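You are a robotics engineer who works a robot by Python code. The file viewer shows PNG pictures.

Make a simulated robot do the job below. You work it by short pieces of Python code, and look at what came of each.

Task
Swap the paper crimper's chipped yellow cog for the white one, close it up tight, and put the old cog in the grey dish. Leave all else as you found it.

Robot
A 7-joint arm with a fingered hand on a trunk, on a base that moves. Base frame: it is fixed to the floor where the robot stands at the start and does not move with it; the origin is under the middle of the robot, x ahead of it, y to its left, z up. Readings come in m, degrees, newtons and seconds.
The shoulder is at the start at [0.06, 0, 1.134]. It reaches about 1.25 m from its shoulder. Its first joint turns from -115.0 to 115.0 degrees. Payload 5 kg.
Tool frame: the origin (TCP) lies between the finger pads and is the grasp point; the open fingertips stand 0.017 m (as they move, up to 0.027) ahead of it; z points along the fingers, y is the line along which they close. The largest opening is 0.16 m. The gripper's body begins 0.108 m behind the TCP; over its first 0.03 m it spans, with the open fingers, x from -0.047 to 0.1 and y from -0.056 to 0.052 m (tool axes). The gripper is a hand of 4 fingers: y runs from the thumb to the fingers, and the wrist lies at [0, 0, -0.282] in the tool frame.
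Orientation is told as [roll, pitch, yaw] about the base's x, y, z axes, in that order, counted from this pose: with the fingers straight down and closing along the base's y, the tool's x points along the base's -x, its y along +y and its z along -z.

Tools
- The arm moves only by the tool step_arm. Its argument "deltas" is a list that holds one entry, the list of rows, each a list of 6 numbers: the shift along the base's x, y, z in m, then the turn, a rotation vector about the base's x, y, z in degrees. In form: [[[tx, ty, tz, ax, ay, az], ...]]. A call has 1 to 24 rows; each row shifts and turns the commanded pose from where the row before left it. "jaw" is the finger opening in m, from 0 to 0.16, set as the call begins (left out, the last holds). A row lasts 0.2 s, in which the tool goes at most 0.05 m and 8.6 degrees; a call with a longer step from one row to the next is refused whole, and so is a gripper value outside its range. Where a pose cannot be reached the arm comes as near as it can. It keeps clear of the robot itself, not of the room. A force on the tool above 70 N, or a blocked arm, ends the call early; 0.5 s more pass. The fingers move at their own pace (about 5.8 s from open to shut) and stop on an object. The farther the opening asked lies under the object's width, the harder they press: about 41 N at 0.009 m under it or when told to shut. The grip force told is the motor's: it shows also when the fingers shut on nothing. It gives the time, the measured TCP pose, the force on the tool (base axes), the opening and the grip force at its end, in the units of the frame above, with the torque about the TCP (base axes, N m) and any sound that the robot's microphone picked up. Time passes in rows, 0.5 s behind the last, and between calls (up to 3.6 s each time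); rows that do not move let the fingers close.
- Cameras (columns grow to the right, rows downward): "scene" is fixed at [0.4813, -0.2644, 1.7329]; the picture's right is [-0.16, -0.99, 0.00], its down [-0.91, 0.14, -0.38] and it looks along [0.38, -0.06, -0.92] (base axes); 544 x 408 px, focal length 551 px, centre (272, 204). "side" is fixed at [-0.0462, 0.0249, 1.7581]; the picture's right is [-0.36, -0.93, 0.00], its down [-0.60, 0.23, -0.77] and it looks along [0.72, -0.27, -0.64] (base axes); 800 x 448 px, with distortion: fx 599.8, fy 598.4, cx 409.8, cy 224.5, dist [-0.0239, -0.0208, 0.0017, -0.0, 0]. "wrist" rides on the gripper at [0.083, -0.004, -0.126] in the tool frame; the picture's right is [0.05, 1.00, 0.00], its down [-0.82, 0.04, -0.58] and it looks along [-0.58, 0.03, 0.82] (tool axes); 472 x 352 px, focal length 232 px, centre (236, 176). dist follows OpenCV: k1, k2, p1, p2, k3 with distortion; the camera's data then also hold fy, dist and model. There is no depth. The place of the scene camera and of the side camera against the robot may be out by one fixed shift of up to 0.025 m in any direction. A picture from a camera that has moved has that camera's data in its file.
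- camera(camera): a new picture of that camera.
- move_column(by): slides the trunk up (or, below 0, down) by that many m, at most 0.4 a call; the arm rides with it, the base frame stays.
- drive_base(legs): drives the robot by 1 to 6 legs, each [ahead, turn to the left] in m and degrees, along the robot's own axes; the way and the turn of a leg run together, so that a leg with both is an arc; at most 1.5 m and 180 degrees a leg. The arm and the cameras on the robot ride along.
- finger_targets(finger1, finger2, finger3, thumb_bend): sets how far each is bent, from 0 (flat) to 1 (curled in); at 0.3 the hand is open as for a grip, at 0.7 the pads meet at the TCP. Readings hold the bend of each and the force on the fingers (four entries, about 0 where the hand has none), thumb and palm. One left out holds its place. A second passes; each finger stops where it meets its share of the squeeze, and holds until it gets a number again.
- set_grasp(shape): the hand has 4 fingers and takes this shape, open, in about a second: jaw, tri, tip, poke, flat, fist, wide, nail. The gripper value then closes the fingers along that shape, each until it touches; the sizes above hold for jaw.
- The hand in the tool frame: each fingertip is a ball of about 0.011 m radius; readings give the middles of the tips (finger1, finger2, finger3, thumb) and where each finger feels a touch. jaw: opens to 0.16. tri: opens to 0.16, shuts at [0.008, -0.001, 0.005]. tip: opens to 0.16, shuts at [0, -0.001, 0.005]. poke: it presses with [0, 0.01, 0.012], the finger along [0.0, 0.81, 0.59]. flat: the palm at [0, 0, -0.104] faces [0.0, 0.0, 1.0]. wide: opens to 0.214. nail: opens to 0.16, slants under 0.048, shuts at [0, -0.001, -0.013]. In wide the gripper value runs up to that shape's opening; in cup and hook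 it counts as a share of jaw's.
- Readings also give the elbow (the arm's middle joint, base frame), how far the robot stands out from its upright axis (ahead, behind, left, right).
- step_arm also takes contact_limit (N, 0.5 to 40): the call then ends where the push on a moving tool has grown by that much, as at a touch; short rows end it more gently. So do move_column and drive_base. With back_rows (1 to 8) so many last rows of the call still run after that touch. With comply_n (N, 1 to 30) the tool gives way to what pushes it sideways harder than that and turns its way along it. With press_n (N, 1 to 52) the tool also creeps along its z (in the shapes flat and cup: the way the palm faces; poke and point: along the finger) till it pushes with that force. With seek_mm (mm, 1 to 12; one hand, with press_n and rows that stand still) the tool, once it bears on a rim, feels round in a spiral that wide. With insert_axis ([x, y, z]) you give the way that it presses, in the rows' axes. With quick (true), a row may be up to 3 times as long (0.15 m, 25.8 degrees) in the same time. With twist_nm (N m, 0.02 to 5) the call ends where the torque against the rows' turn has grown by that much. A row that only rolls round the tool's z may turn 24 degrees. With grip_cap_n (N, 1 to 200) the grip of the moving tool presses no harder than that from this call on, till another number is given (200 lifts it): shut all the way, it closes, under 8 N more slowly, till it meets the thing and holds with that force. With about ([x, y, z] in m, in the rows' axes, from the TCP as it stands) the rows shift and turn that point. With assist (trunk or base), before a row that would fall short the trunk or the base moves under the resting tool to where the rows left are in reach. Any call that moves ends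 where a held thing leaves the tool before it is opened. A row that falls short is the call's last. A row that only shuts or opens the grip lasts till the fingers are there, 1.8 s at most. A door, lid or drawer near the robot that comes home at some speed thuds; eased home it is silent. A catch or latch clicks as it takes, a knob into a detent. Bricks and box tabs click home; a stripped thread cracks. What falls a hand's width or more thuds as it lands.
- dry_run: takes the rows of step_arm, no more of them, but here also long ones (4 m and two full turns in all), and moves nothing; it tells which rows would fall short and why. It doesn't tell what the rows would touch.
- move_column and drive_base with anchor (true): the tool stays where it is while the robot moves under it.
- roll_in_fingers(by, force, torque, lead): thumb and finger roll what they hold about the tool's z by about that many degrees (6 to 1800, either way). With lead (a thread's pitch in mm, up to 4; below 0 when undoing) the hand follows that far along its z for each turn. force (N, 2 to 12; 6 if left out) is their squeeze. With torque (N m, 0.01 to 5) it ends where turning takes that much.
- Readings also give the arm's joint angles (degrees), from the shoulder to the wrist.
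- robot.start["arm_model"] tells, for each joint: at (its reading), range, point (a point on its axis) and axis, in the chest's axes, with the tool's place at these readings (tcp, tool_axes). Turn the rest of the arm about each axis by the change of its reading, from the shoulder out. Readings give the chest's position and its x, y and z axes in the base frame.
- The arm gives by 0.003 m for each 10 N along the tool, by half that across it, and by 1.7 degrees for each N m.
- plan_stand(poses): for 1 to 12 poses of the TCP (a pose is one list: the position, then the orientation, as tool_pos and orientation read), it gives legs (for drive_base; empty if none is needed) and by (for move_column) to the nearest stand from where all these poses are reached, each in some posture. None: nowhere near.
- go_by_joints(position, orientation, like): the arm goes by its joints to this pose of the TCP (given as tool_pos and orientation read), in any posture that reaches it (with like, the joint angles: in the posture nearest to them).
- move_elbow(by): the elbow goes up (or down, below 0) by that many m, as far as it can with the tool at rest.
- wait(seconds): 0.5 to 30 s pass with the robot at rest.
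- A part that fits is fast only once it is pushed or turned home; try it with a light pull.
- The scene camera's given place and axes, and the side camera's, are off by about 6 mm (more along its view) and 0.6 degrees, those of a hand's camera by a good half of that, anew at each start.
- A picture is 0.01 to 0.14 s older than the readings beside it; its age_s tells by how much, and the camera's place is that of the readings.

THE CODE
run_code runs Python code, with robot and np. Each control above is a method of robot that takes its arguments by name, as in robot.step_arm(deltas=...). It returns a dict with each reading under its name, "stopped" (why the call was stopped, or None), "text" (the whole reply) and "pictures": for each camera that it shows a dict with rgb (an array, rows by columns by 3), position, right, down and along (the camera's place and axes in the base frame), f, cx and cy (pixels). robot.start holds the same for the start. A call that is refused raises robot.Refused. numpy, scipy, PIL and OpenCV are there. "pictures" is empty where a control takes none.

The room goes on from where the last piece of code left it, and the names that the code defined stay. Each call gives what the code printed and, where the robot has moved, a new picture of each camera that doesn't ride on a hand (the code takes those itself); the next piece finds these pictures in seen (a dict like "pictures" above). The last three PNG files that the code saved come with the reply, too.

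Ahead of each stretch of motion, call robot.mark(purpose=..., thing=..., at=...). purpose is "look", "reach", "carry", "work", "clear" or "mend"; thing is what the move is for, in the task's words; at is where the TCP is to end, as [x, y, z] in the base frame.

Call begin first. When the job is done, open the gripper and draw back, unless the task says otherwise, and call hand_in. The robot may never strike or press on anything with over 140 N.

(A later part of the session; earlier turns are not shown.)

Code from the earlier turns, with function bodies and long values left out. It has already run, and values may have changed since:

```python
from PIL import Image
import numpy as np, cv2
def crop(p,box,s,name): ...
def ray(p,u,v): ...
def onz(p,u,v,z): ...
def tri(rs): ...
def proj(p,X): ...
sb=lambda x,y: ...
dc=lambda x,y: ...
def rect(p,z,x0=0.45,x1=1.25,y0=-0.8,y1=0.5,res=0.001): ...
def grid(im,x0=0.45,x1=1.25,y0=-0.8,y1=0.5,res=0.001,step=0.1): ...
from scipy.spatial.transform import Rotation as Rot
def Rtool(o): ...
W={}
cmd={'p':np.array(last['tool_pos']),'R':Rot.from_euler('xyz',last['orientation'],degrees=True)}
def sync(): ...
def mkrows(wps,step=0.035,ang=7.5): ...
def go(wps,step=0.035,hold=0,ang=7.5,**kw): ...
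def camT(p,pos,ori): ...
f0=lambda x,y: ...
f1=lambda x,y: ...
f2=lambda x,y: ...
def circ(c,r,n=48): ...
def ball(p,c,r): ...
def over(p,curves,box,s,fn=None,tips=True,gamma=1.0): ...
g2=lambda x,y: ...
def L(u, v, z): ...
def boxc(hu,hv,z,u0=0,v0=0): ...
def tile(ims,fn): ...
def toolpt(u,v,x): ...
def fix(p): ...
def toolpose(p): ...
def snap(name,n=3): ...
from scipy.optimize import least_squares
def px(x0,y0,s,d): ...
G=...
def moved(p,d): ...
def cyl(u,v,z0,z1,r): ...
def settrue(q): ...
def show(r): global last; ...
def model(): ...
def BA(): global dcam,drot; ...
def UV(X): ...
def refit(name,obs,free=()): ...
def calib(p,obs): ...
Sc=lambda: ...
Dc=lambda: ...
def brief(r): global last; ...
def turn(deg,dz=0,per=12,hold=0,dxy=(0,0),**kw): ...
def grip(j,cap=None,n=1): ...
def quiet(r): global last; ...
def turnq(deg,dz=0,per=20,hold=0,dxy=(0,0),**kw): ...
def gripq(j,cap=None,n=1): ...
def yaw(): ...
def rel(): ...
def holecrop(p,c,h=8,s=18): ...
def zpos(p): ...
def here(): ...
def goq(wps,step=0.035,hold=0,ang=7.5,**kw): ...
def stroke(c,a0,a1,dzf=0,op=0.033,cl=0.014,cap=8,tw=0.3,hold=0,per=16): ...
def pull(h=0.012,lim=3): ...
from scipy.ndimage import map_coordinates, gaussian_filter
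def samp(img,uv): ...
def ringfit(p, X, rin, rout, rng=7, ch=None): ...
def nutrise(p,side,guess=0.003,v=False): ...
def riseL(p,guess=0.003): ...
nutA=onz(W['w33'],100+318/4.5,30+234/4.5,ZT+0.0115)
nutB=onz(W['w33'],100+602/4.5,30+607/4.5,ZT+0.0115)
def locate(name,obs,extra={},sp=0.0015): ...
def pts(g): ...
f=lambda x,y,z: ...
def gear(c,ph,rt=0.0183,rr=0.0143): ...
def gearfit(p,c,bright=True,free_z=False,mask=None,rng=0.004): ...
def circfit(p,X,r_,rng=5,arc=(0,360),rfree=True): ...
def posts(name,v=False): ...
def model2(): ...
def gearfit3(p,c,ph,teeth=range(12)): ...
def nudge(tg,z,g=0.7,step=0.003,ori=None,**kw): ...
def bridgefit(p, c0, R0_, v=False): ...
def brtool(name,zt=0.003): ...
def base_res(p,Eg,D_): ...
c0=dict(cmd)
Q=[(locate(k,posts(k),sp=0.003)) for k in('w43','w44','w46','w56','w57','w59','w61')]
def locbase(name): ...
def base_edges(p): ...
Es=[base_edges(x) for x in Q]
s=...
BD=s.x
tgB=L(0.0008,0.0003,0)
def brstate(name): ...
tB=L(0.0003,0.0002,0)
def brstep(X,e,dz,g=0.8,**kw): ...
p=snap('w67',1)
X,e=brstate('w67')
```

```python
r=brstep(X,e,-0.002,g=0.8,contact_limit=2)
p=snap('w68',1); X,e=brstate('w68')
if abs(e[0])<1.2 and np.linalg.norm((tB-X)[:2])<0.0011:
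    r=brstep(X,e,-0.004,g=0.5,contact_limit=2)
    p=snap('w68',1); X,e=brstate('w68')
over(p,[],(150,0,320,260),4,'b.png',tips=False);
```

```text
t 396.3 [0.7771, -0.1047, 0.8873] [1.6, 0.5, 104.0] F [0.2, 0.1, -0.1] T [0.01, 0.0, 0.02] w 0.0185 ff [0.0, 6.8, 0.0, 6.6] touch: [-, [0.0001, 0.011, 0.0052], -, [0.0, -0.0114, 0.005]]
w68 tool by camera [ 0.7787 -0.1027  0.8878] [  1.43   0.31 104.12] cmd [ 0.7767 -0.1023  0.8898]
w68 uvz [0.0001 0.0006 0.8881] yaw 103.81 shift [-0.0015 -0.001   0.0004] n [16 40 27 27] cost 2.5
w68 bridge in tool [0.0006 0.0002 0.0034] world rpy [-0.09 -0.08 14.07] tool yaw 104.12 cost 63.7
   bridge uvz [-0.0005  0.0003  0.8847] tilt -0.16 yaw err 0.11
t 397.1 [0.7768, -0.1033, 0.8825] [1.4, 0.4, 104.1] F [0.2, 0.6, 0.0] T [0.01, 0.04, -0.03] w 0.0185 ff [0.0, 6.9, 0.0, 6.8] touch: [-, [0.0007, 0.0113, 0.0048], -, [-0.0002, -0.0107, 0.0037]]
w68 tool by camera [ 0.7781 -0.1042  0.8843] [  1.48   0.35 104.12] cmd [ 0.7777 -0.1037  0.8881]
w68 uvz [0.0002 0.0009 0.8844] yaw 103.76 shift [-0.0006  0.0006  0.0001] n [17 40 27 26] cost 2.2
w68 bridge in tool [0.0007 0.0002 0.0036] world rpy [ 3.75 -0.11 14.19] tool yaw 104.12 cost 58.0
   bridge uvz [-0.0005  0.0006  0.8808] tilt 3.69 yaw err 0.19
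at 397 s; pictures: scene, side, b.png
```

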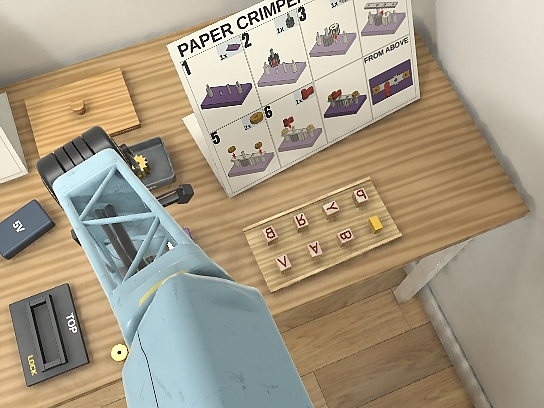

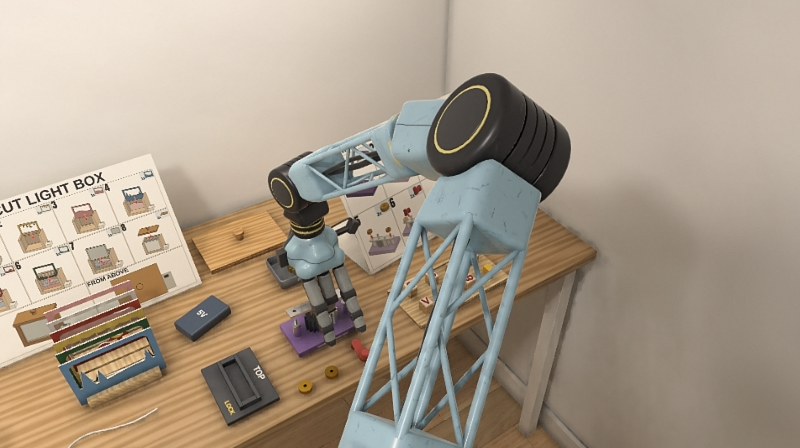

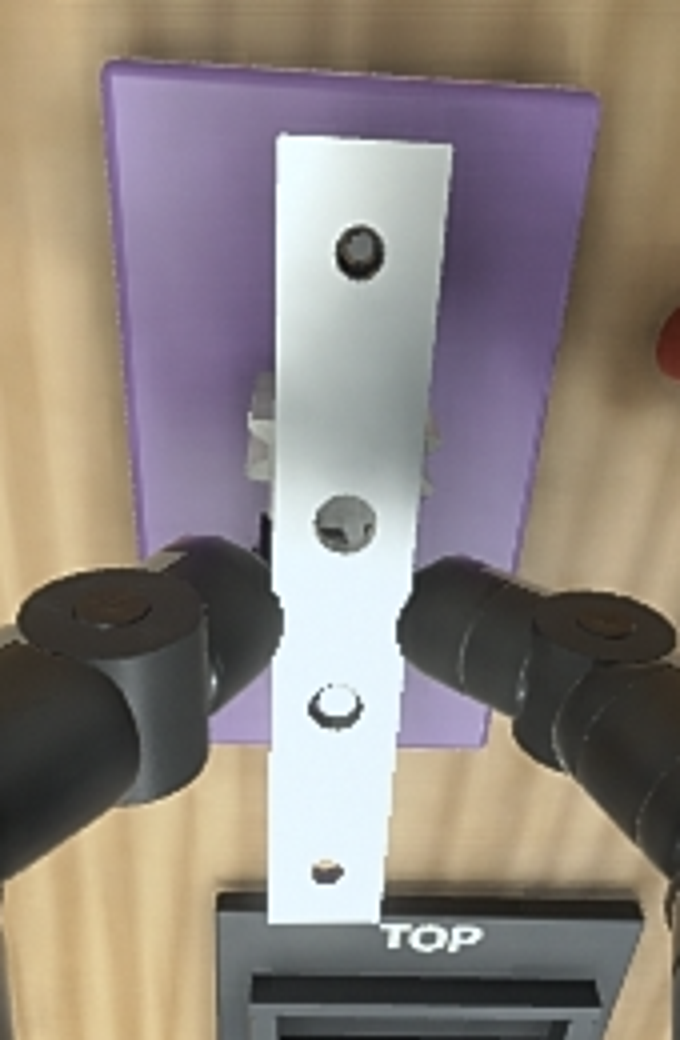

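```python
tB=L(0.0003,-0.0001,0)
for i in range(3):
    r=brstep(X,e,-0.0015 if i==0 else -0.003,g=0.7,contact_limit=2)
    p=snap('w69',1); X,e=brstate('w69')
    if abs(e[0])>6 or r['stopped']: break
over(p,[],(150,0,320,260),4,'b.png',tips=False);
```

```text
t 397.8 [0.7771, -0.1041, 0.8817] [1.4, 0.5, 104.1] F [0.3, 0.7, -1.5] T [0.02, 0.0, -0.02] w 0.0185 ff [0.0, 6.8, 0.0, 6.7] touch: [-, [0.0002, 0.0109, 0.0049], -, [-0.0009, -0.0108, 0.0041]]
w69 tool by camera [ 0.7776 -0.1025  0.8817] [  1.39   0.4  104.06] cmd [ 0.778  -0.1036  0.8844]
w69 uvz [0.0004 0.0001 0.8826] yaw 103.77 shift [-0.0009 -0.0011  0.0011] n [17 40 27 27] cost 2.8
w69 bridge in tool [0.0006 0.0002 0.0033] world rpy [ 0.56 -0.09 14.01] tool yaw 104.06 cost 63.4
   bridge uvz [-0.0002 -0.0002  0.8794] tilt 0.49 yaw err 0.09
t 398.6 [0.7783, -0.1037, 0.8791] [1.6, 0.4, 103.6] F [0.4, -0.5, -0.3] T [0.01, -0.02, 0.01] w 0.0185 ff [0.0, 6.8, 0.0, 6.8] touch: [-, [-0.0007, 0.0109, 0.0047], -, [-0.0004, -0.0109, 0.0034]]
w69 tool by camera [ 0.7783 -0.1019  0.8784] [  1.56   0.38 103.56] cmd [ 0.7771 -0.1036  0.8826]
w69 uvz [0.0011 0.0006 0.8796] yaw 103.32 shift [-0.0012 -0.0008  0.0013] n [17 40 27 27] cost 2.6
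w69 bridge in tool [0.0006 0.0002 0.0033] world rpy [-0.22 -0.18 13.54] tool yaw 103.56 cost 58.8
   bridge uvz [0.0005 0.0003 0.8764] tilt -0.28 yaw err -0.34
t 399.4 [0.7765, -0.1041, 0.8743] [1.6, 0.5, 103.6] F [-0.4, 0.3, -0.7] T [-0.01, 0.0, 0.0] w 0.0185 ff [0.0, 6.7, 0.1, 6.9] touch: [-, [-0.0006, 0.0103, 0.0051], -, [0.0, -0.0111, 0.004]]
w69 tool by camera [ 0.7769 -0.102   0.8759] [  1.37   0.35 103.63] cmd [ 0.7775 -0.1028  0.8796]
w69 uvz [ 0.001  -0.0005  0.8764] yaw 103.34 shift [-0.0009 -0.0011  0.0006] n [18 40 27 26] cost 2.6
w69 bridge in tool [0.0006 0.0002 0.0033] world rpy [-0.19 -0.27 13.57] tool yaw 103.63 cost 67.1
   bridge uvz [ 0.0004 -0.0008  0.8731] tilt -0.25 yaw err -0.37
at 399 s; pictures: scene, side, b.png
```

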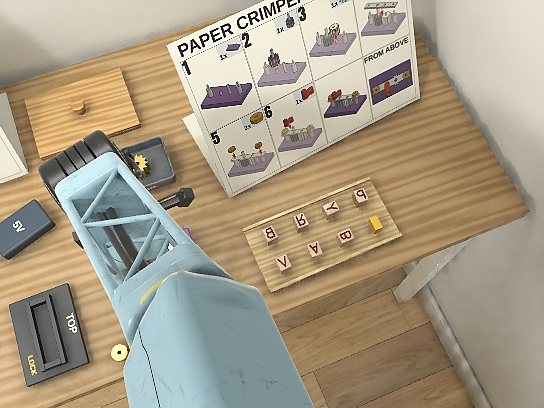

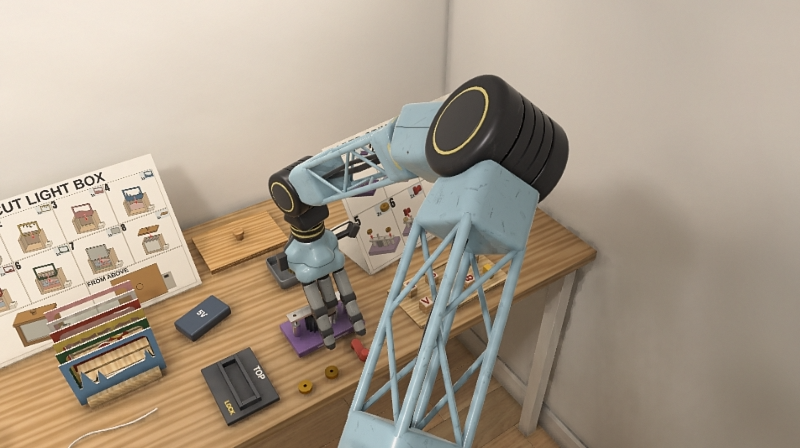

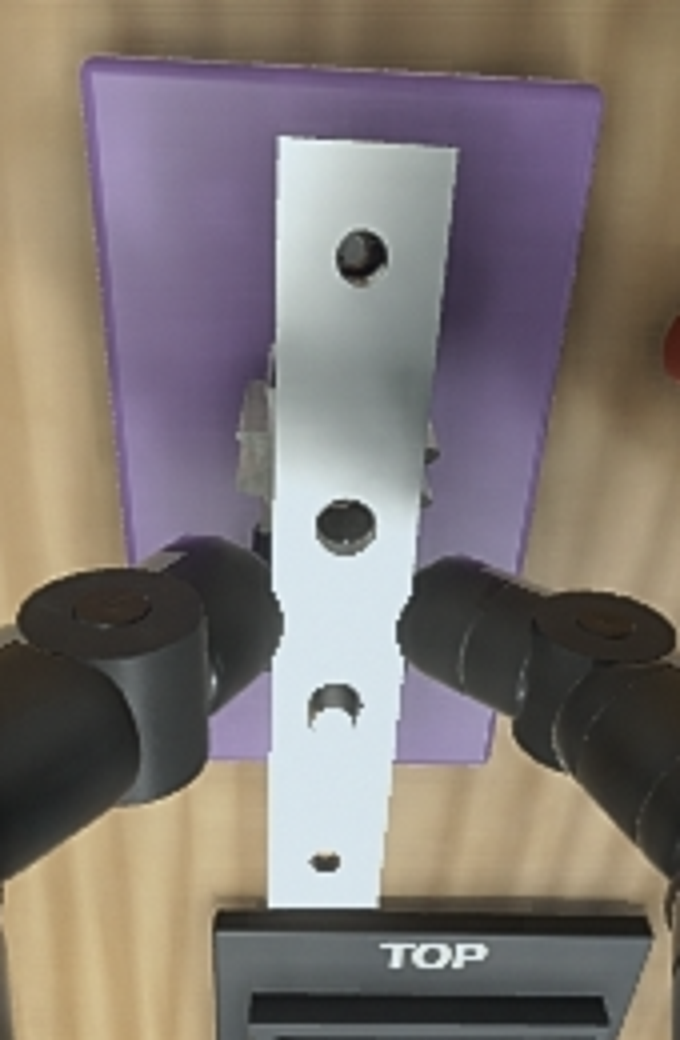

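```python
tB=L(0.0003,0.0001,0)
for dz in(-0.003,-0.003,-0.004):
    e[2]=G['a']-0.1+(e[2]-G['a']+0.1)*0.5
    r=brstep(X,e,dz,g=0.6,contact_limit=2.5)
    p=snap('w70',1); X,e=brstate('w70')
    if abs(e[0])>2.5 or r['stopped']: break
over(p,[],(150,0,320,260),4,'b.png',tips=False);
```

```text
t 400.1 [0.7771, -0.1047, 0.8729] [1.6, 0.4, 103.6] F [0.4, -0.2, -0.3] T [0.02, 0.02, 0.0] w 0.0185 ff [0.0, 6.7, 0.0, 6.8] touch: [-, [-0.0003, 0.0104, 0.0054], -, [-0.0002, -0.0116, 0.0037]]
w70 tool by camera [ 0.777  -0.1014  0.873 ] [  1.55   0.32 103.51] cmd [ 0.7764 -0.1032  0.8764]
w70 uvz [0.0007 0.0008 0.8739] yaw 103.35 shift [ 0.0005 -0.0015  0.001 ] n [18 40 26 27] cost 2.6
w70 bridge in tool [0.0006 0.0002 0.0034] world rpy [-0.13 -0.14 13.45] tool yaw 103.51 cost 71.7
   bridge uvz [0.0001 0.0005 0.8705] tilt -0.22 yaw err -0.35
t 401.0 [0.7758, -0.1037, 0.8692] [1.5, 0.4, 104.1] F [0.5, -0.1, -0.2] T [0.0, 0.03, 0.02] w 0.0185 ff [0.1, 6.9, 0.1, 6.8] touch: [-, [-0.0004, 0.0103, 0.0052], -, [0.0006, -0.0113, 0.003]]
w70 tool by camera [ 0.7772 -0.1023  0.871 ] [  1.46   0.28 104.18] cmd [ 0.7778 -0.1031  0.8739]
w70 uvz [ 0.0007 -0.0003  0.8711] yaw 103.82 shift [-0.0009 -0.001   0.0002] n [18 40 26 26] cost 2.9
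w70 bridge in tool [0.0006 0.0002 0.0032] world rpy [-0.15 -0.13 14.16] tool yaw 104.18 cost 65.1
   bridge uvz [ 0.     -0.0006  0.8678] tilt -0.26 yaw err 0.16
t 401.8 [0.776, -0.1035, 0.8653] [1.5, 0.4, 104.1] F [-0.3, -0.4, -0.4] T [0.0, 0.0, 0.01] w 0.0185 ff [0.1, 6.7, 0.0, 6.8] touch: [-, [0.0003, 0.011, 0.0049], -, [-0.0004, -0.0111, 0.0047]]
w70 tool by camera [ 0.7774 -0.1015  0.8658] [  1.52   0.27 104.06] cmd [ 0.7767 -0.1034  0.8711]
w70 uvz [0.0015 0.0003 0.8669] yaw 103.81 shift [-0.0007 -0.0009  0.0013] n [18 40 26 25] cost 3.1
w70 bridge in tool [0.0006 0.0002 0.0033] world rpy [-0.14  0.05 13.95] tool yaw 104.06 cost 55.9
   bridge uvz [ 0.0008 -0.      0.8635] tilt -0.26 yaw err 0.06
at 402 s; pictures: scene, side, b.png
```

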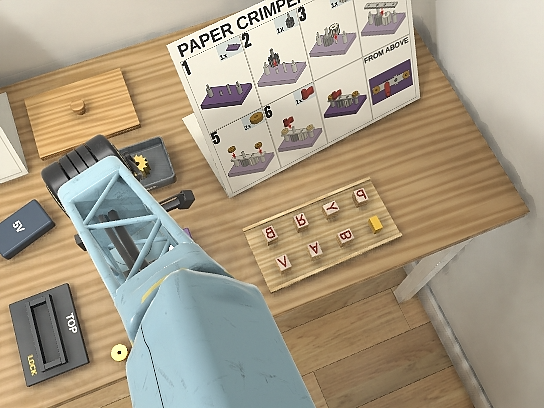

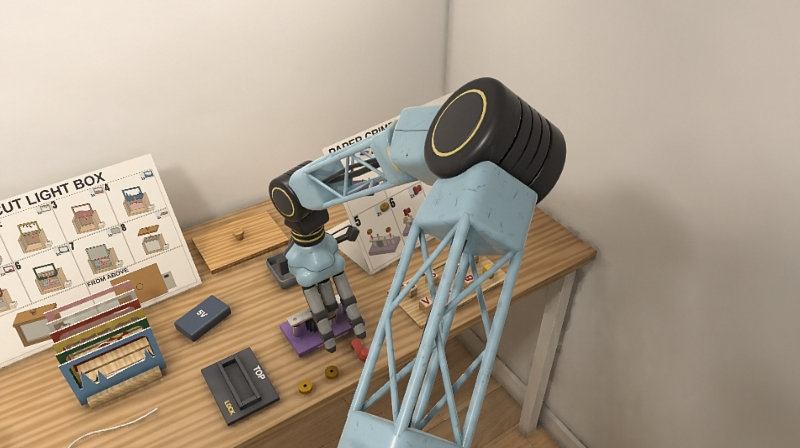

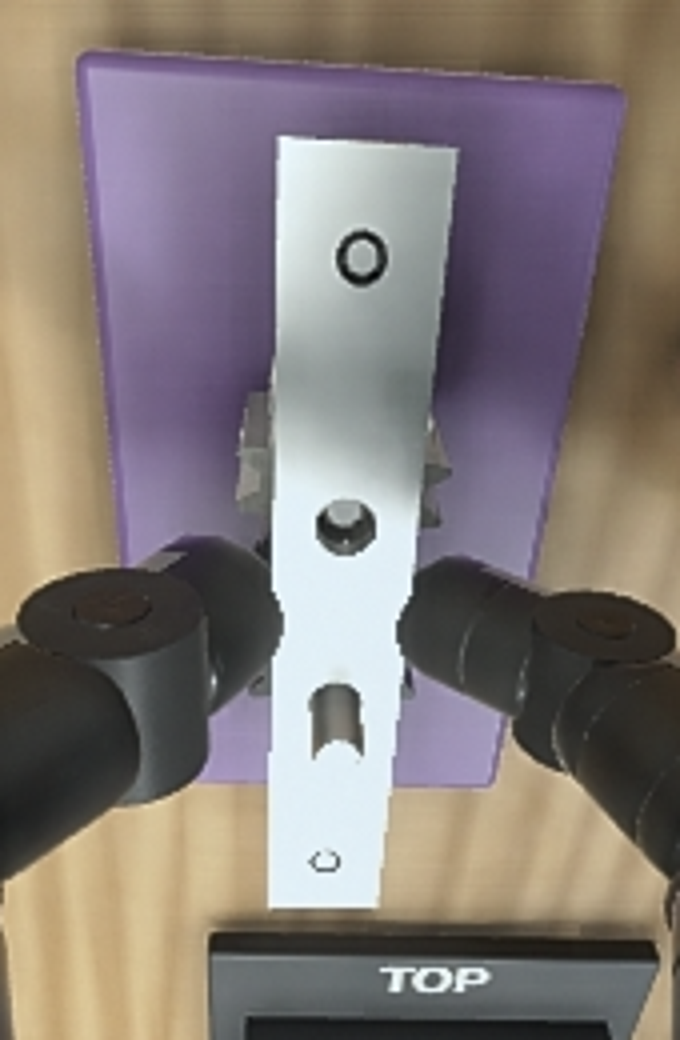

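```python
r=brstep(X,e,-0.010,g=0.3,contact_limit=3)
p=snap('w71',1); X,e=brstate('w71')
if X[2]<0.860:
    robot.mark(purpose="clear",thing="paper crimper's bridge",at=list(cmd['p']+[0,0,0.04]))
    grip(0.038); p=snap('w72',2); X,e=brstate('w72')
tile([over(W['w35'],[],(150,0,320,260),3.6,tips=False),over(p,[],(150,0,320,260),3.6,tips=False)],'b.png')
c0=dict(cmd); brstate('w35'); cmd.update(c0)
```

```text
t 403.4 [0.7768, -0.1028, 0.8573] [1.5, 0.4, 104.1] F [-0.4, 0.0, 1.6] T [-0.01, -0.02, 0.04] w 0.0183 ff [0.1, 8.0, 0.1, 7.4] touch: [-, [-0.0013, 0.0119, 0.0059], -, [-0.0011, -0.0108, 0.0046]] stopped in row 5: the force on the tool changed by as much as was asked; the commanded pose now lies on the row's line, as far along as the tool got
w71 tool by camera [ 0.779  -0.1026  0.8585] [  1.4    0.43 104.1 ] cmd [ 0.777  -0.1025  0.8669]
w71 uvz [0.0011 0.0011 0.8599] yaw 103.83 shift [-0.0014 -0.      0.0015] n [24 40 24 26] cost 2.4
w71 bridge in tool [0.0004 0.0004 0.0033] world rpy [-0.32 -0.01 13.99] tool yaw 104.1 cost 60.2
   bridge uvz [0.0007 0.0006 0.8566] tilt -0.39 yaw err 0.08
t 405.1 [0.7783, -0.1034, 0.859] [1.5, 0.4, 104.1] F [-1.2, -0.7, -0.7] T [-0.01, 0.03, -0.01] w 0.0377 ff [0.1, 0.1, 0.0, 0.0] mean force: [-0.09, -0.12, 0.63]
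w72 tool by camera [ 0.7768 -0.1005  0.859 ] [  1.43   0.34 104.16] cmd [ 0.7779 -0.1026  0.8599]
w72 uvz [0.001  0.0004 0.8597] yaw 103.8 shift [ 0.0001 -0.0023  0.0008] n [24 40 23 25] cost 3.3
w72 bridge in tool [ 0.0004 -0.0001  0.0047] world rpy [-0.12 -0.19 14.03] tool yaw 104.16 cost 65.1
   bridge uvz [0.0007 0.0004 0.855 ] tilt -0.23 yaw err 0.03
w35 uvz [ 0.0003 -0.0016  0.8568] yaw 103.13 shift [ 0.0002 -0.0017  0.001 ] n [25 40 22 20] cost 2.6
w35 bridge in tool [-0.0001 -0.0017  0.0017] world rpy [-0.4   1.41 13.4 ] tool yaw 103.36 cost 47.6
   bridge uvz [0.0004 0.0001 0.8551] tilt -0.49 yaw err -0.47
at 405 s; pictures: scene, side, b.png
```

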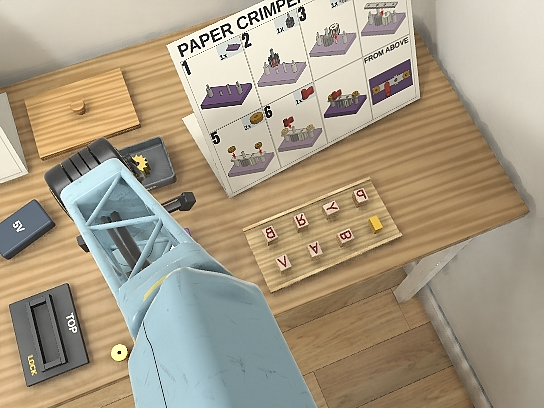

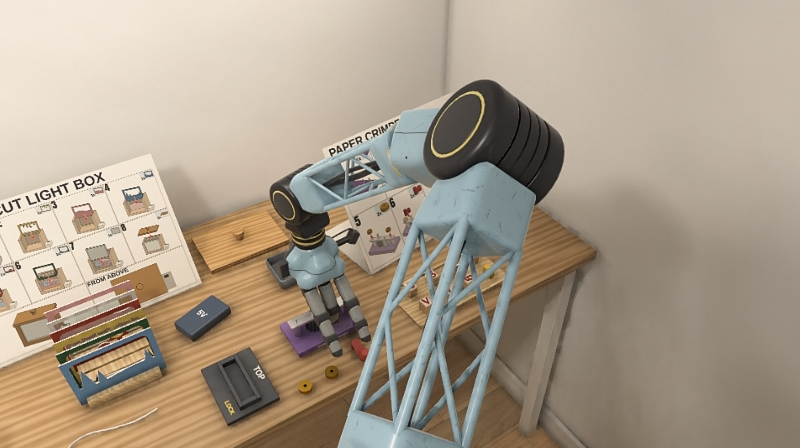

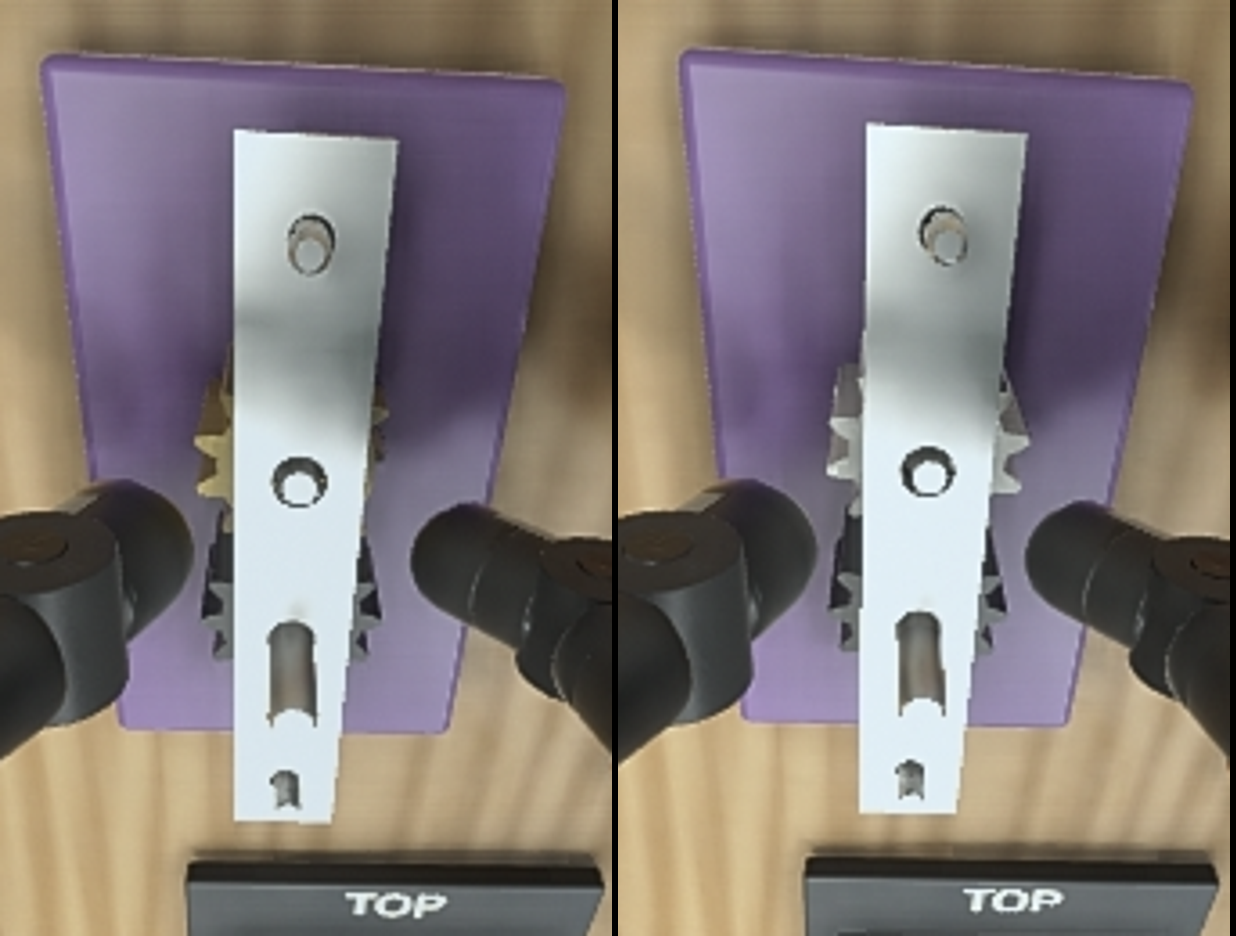

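```python
s=Sc(); d=Dc()
Image.fromarray(s['rgb']).resize((1088,816),Image.BICUBIC).save('a.png')
Image.fromarray(d['rgb']).resize((1600,896),Image.BICUBIC).save('b.png')
p=snap('w73'); Image.fromarray(p['rgb']).resize((944,704),Image.BICUBIC).save('c.png')
```

```text
w73 tool by camera [ 0.7768 -0.1005  0.859 ] [  1.43   0.34 104.16] cmd [ 0.7773 -0.1029  0.8597]
at 405 s; pictures: a.png, b.png, c.png
```

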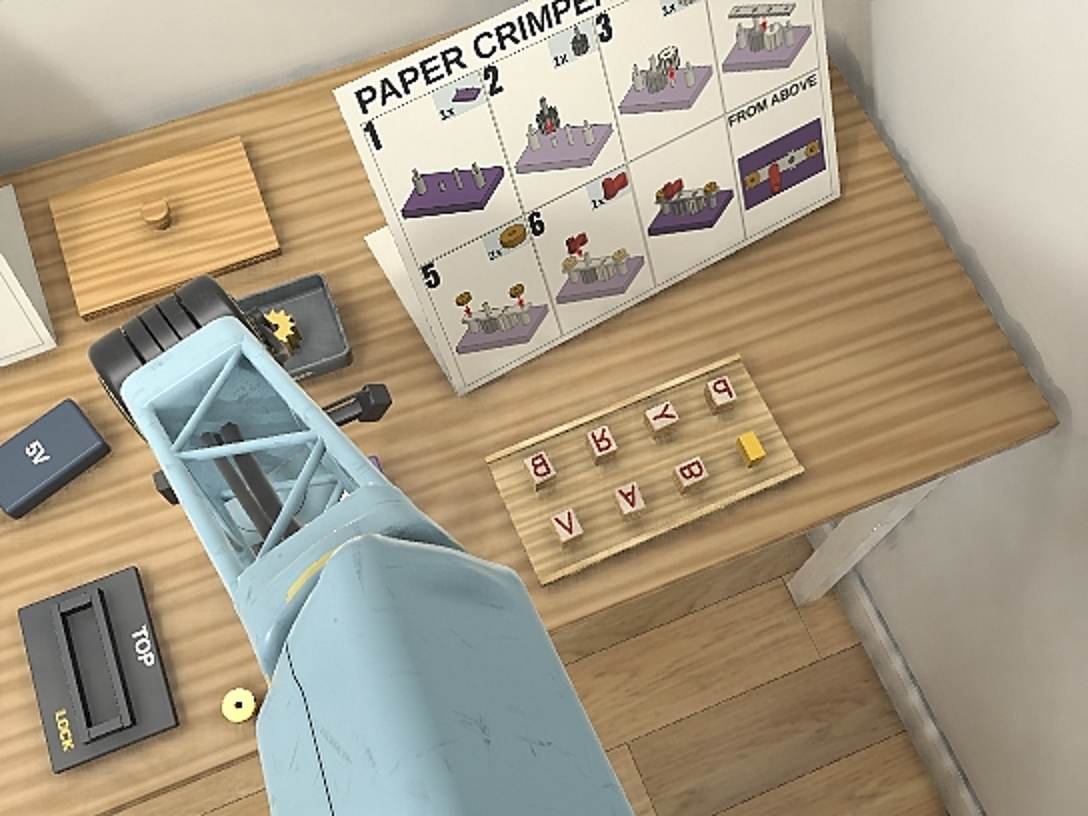

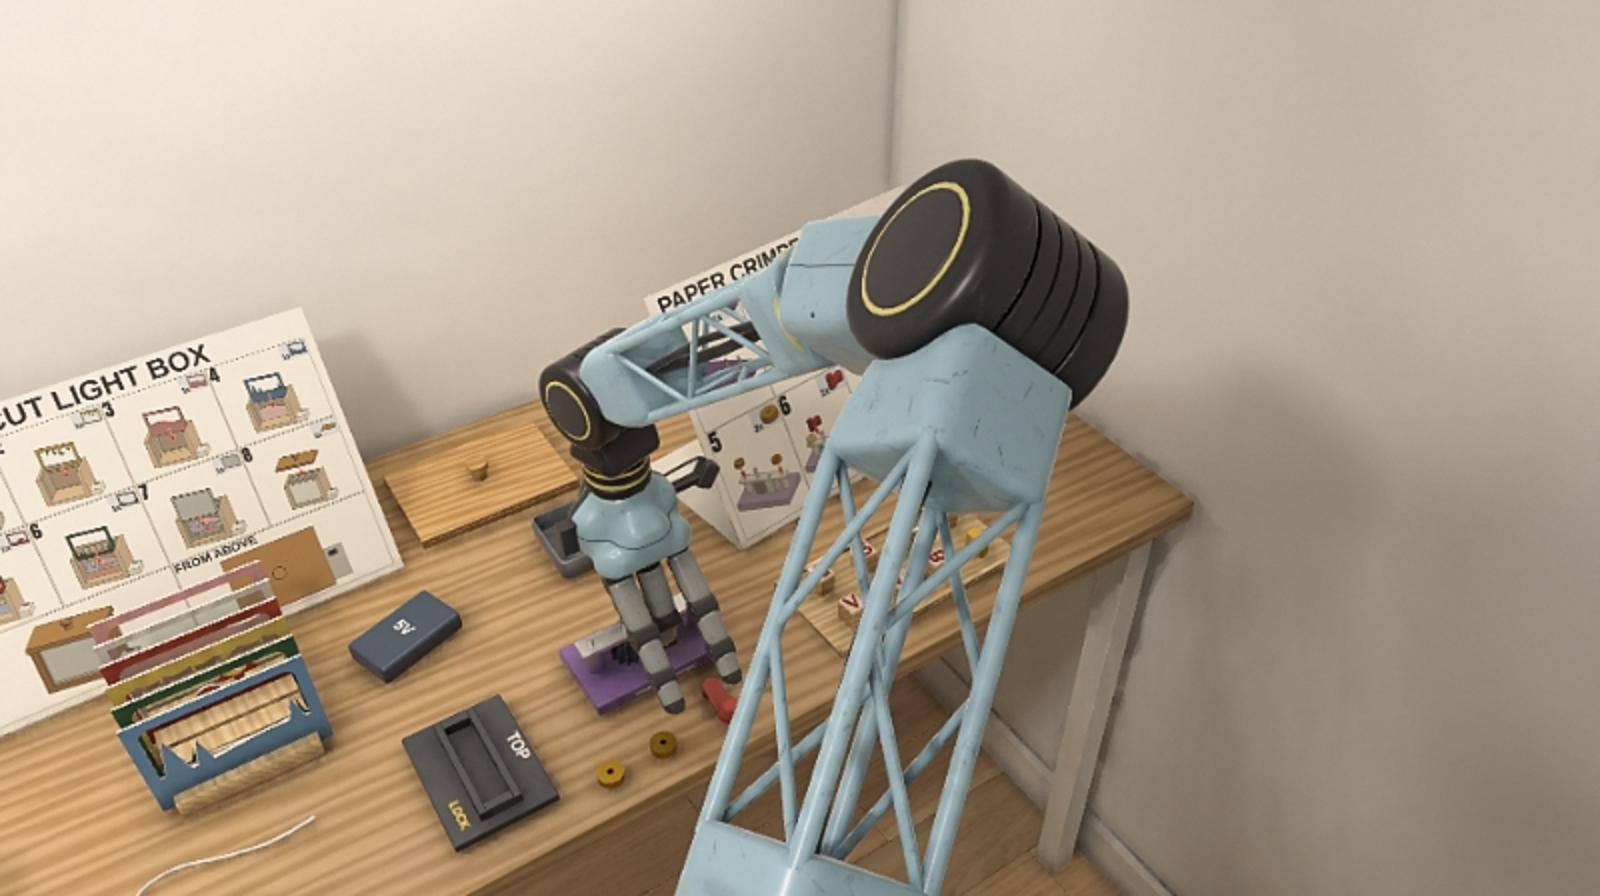

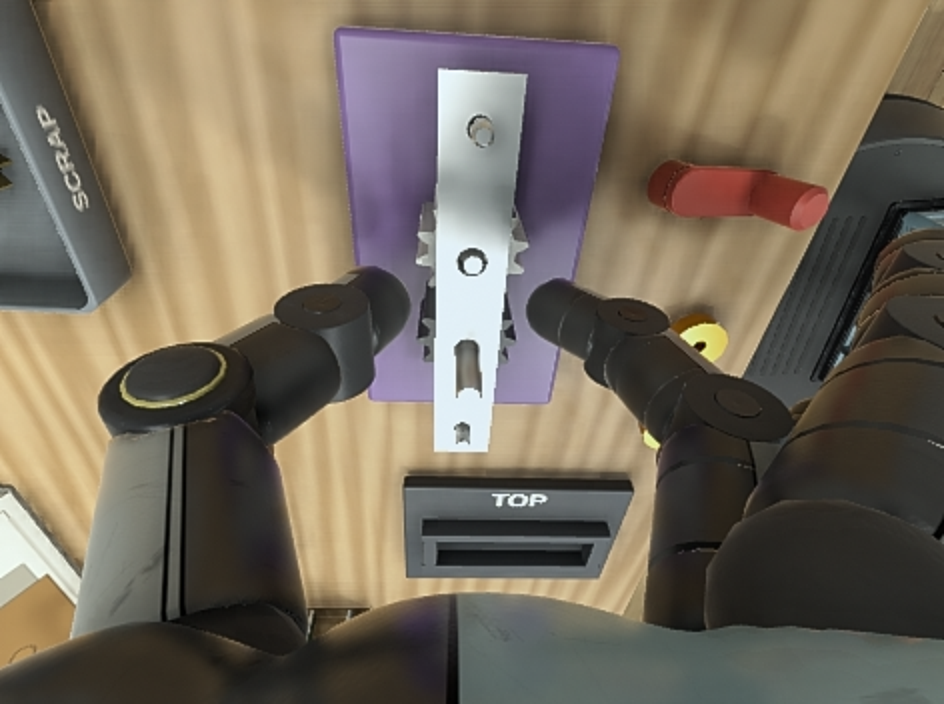

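```python
print('side A',onz(d,663/2-.25,741/2-.25,0.8125),'B',onz(d,610/2-.25,771/2-.25,0.8125))
print('scene B',onz(s,238/2-.25,705/2-.25,0.8125))
print('wrist A',onz(W['w73'],700/2-.25,346/2-.25,0.8125))
ims=[]
for k,X in (('w28',nutA),('w29',nutA),('w33',nutB)):
    q=W[k]; print(k,toolpose(q)[0],q['ori'],q['tool_pos'],q['tips'][[1,3]])
    ims.append(over(q,[circ(X,0.013),circ(X,0.00325)],(146,100,326,260),3))
tile(ims,'a.png')
ims=[]
for k in ('w23','w24','w25','w26','w27','w32'):
    q=W[k]; print(k,toolpose(q)[0],q['ori'],q['tool_pos'],q['tips'][[1,3]])
    ims.append(over(q,[],(146,100,326,260),3))
tile(ims[:3],'b.png');tile(ims[3:],'c.png')
```

```text
side A [ 0.6594 -0.0898  0.8125] B [ 0.6437 -0.0347  0.8125]
scene B [ 0.6426 -0.0356  0.8125]
wrist A [ 0.6601 -0.0899  0.8125]
w28 [ 0.659  -0.0913  0.7987] [ 0.2  0.  69.6] [ 0.658  -0.092   0.7987] [[-0.0006  0.0191 -0.0118]
 [ 0.0006 -0.0235 -0.0152]]
w29 [ 0.6591 -0.0913  0.7989] [ 0.2  0.  69.6] [ 0.658  -0.092   0.7989] [[ 0.0007  0.0272 -0.013 ]
 [-0.0005 -0.0288 -0.0135]]
w33 [ 0.6439 -0.0328  0.8009] [ 0.4  0.4 70.2] [ 0.6426 -0.0348  0.7993] [[ 0.      0.028  -0.0122]
 [-0.0001 -0.0302 -0.0145]]
w23 [ 0.7895 -0.1564  0.8703] [  0.1   0.  -41.5] [ 0.7905 -0.1566  0.8689] [[-0.0002  0.0196  0.0067]
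 [-0.0002 -0.0232  0.0031]]
w24 [ 0.7903 -0.1561  0.8697] [  -0.1    0.1 -113.9] [ 0.791  -0.1577  0.869 ] [[-0.0002  0.0271 -0.0121]
 [ 0.0008 -0.0306 -0.0148]]
w25 [ 0.7917 -0.155   0.8564] [  -0.1    0.  -143.9] [ 0.7915 -0.1572  0.8565] [[ 0.0009  0.0206 -0.0124]
 [ 0.     -0.0237 -0.0154]]
w26 [ 0.7904 -0.1552  0.874 ] [ -0.1   0.  -24.5] [ 0.791  -0.1569  0.8725] [[-0.0009  0.0199 -0.0115]
 [ 0.     -0.0245 -0.0139]]
w27 [ 0.6579 -0.091   0.8138] [ 0.2 -0.1 69.6] [ 0.6579 -0.0904  0.813 ] [[-0.0009  0.0199 -0.0115]
 [ 0.     -0.0245 -0.0139]]
w32 [ 0.6454 -0.0336  0.8089] [ 0.4  0.2 69.7] [ 0.6457 -0.0337  0.8084] [[ 0.0005  0.0189 -0.0117]
 [-0.0006 -0.0253 -0.0141]]
at 405 s; pictures: a.png, b.png, c.png
```

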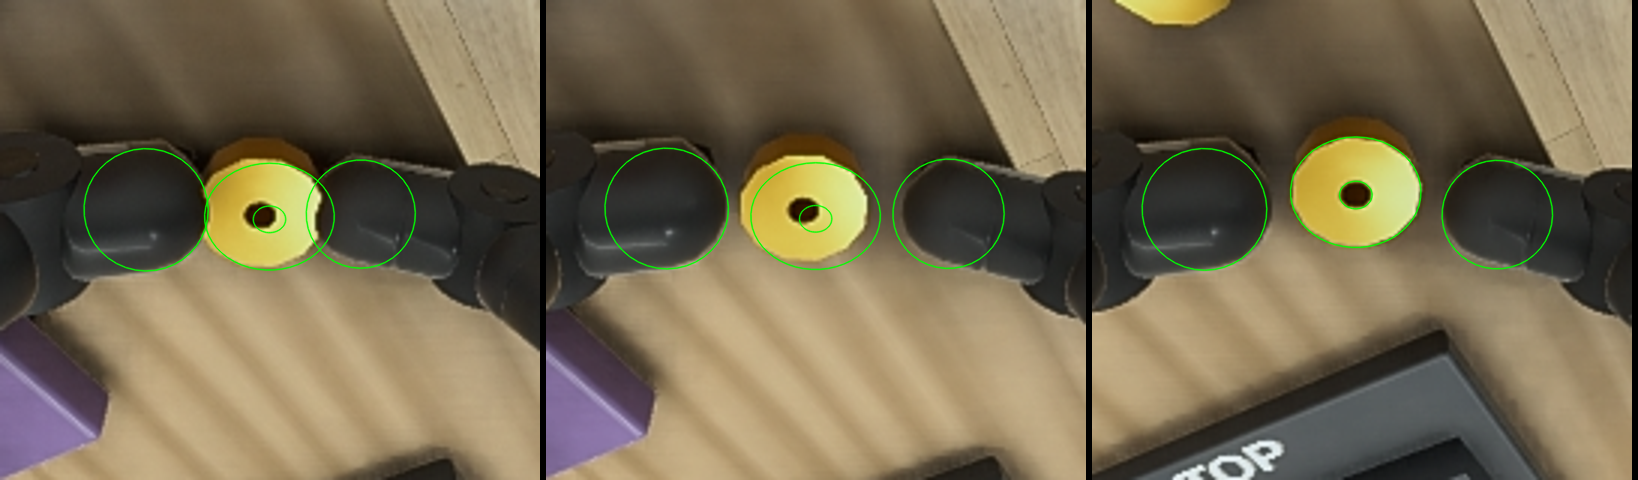

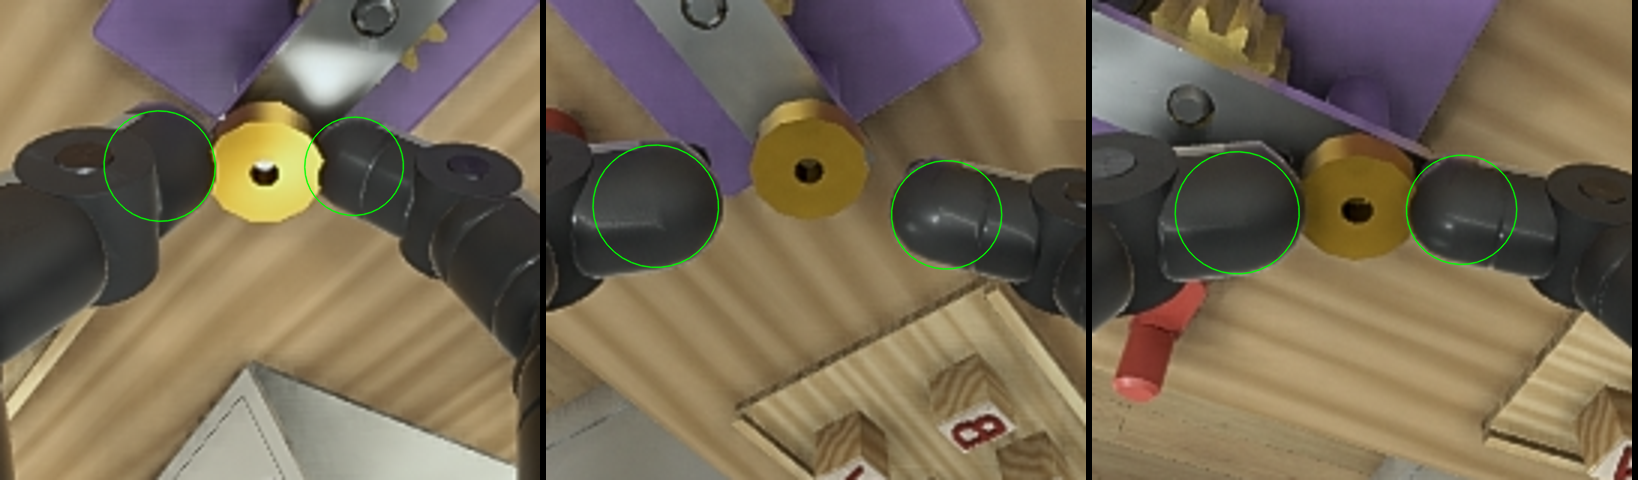

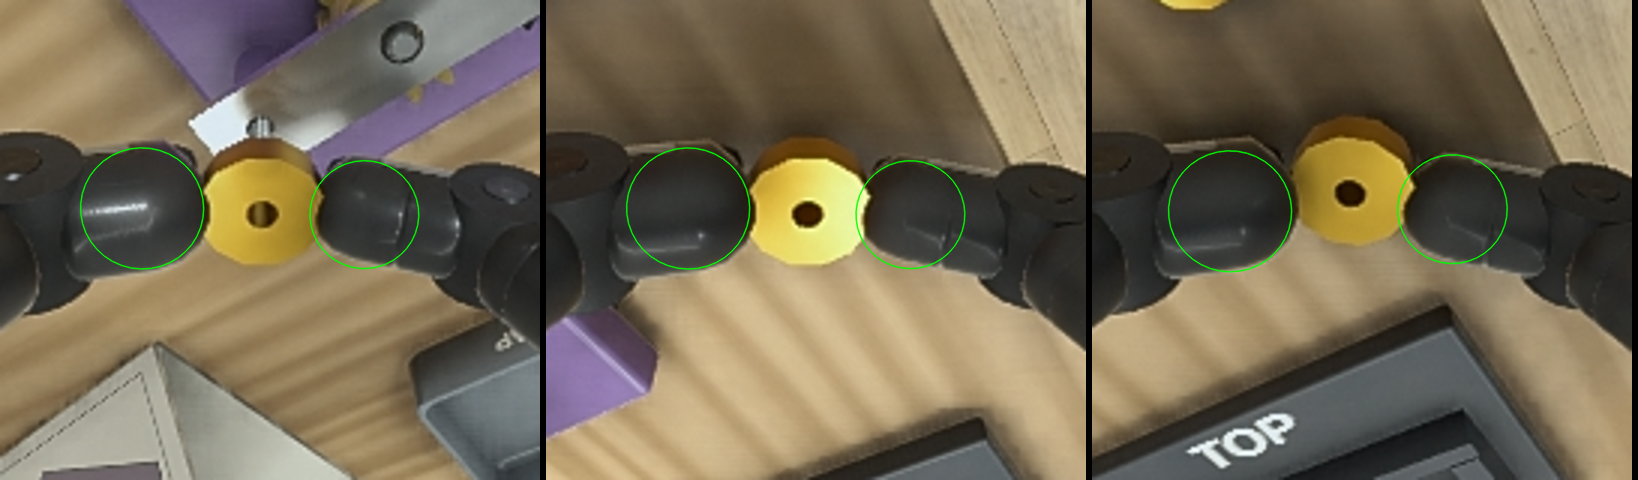

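```python
nutA=np.array([0.6598,-0.0899,0.8125]); nutB=np.array([0.6435,-0.0354,0.8125])
robot.mark(purpose='reach',thing='thumb nut',at=[0.659,-0.0897,0.800])
here(); c=cmd['p'].copy()
r=goq([(np.r_[c[:2],0.885],None,0.013),(np.r_[c[:2]+[-0.003,-0.001],0.908],[0,0,103],0.02),([0.745,-0.108,0.912],[0,0,97]),([0.70,-0.10,0.905],[0,0,84]),([0.659,-0.0897,0.885],[0,0,70])],step=0.025); brief(r)
r=robot.set_grasp(shape='nail'); brief(r)
r=goq([([0.659,-0.0897,0.826],[0,0,70])],step=0.0045,jaw=0.036); brief(r)
p=snap('w74')
n,_=ringfit(W['w74'],nutA,0.0025,0.004,rng=9); X=onz(W['w74'],*n,0.8125); print(n,X)
tile([over(W['w74'],[circ(X,0.013)],(0,0,472,352),2)],'a.png')
```

```text
t 407.5 [0.6626, -0.0926, 0.8842] [0.0, 0.1, 69.5] F [0.0, 0.0, 0.4] T [-0.02, -0.01, -0.01] w 0.0377 ff [0.1, 0.0, 0.1, 0.0]
t 408.4 [0.6627, -0.0925, 0.8841] [0.1, 0.0, 69.7] F [0.6, 0.4, 0.7] T [0.01, 0.0, 0.0] w 0.16 ff [0.0, 0.0, 0.0, 0.0]
t 411.8 [0.6584, -0.0927, 0.8254] [0.1, 0.0, 69.7] F [-0.3, -0.4, -0.5] T [0.01, 0.01, 0.01] w 0.0369 ff [0.0, 0.0, 0.0, 0.1]
w74 tool by camera [ 0.6594 -0.0915  0.8258] [ 0.13 -0.1  69.8 ] cmd [ 0.659  -0.0897  0.826 ]
[234.9452 149.1378] [ 0.6593 -0.0913  0.8125]
at 412 s; pictures: scene, side, a.png
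```

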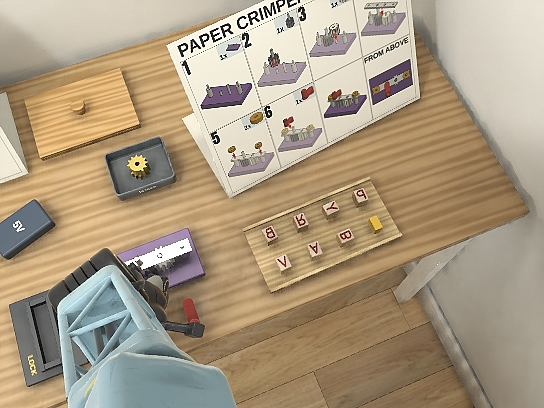

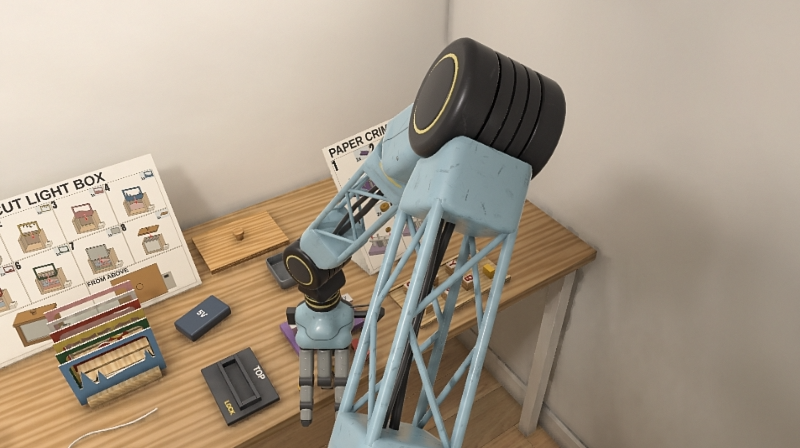

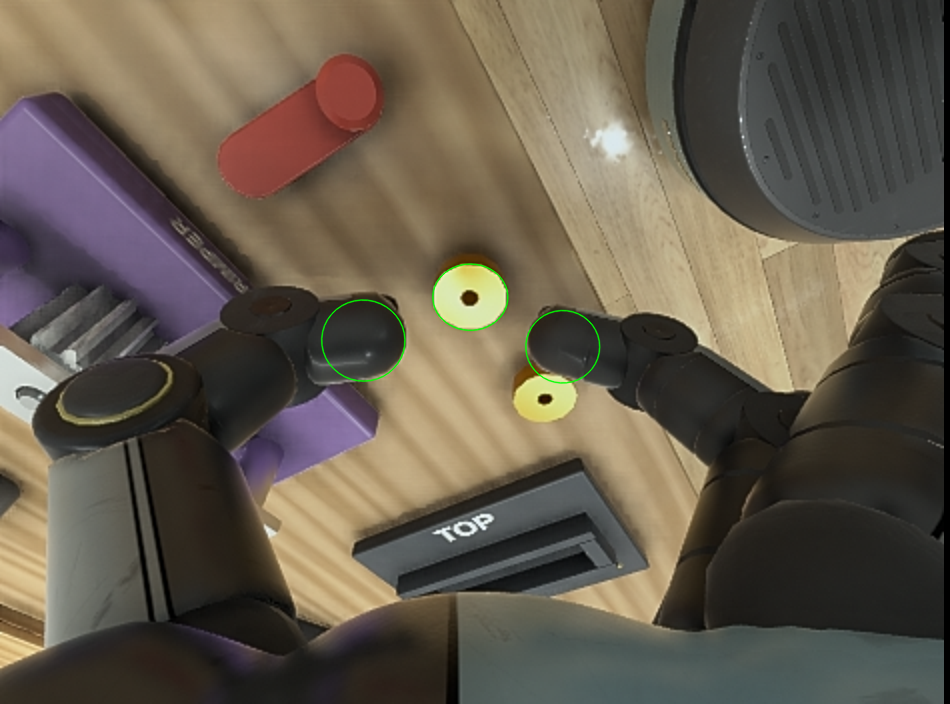

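```python
settrue(W['w74'])
r=goq([(np.r_[X[:2]+[-0.0008,0.0005],0.7998],[0,0,70])],step=0.005,contact_limit=3); brief(r)
p=snap('w75')
n,_=ringfit(W['w75'],X,0.0025,0.004,rng=9); X1=onz(W['w75'],*n,0.8125); t,R=toolpose(W['w75']); print(n,X1,R.T@(X1-t))
tile([over(W['w75'],[circ(X1,0.013)],(146,100,326,260),3),over(W['w29'],[],(146,100,326,260),3)],'a.png')
```

```text
t 413.5 [0.6554, -0.09, 0.7997] [0.1, 0.1, 69.6] F [-0.5, -0.1, -0.3] T [-0.02, -0.02, 0.0] w 0.0366 ff [0.0, 0.0, 0.1, 0.0]
w75 tool by camera [ 0.6572 -0.0904  0.8003] [ 0.19 -0.15 69.59] cmd [ 0.6585 -0.0908  0.7998]
[231.1642 169.8998] [ 0.6594 -0.0908  0.8125] [-0.0004 -0.0021 -0.0122]
at 413 s; pictures: scene, side, a.png
```

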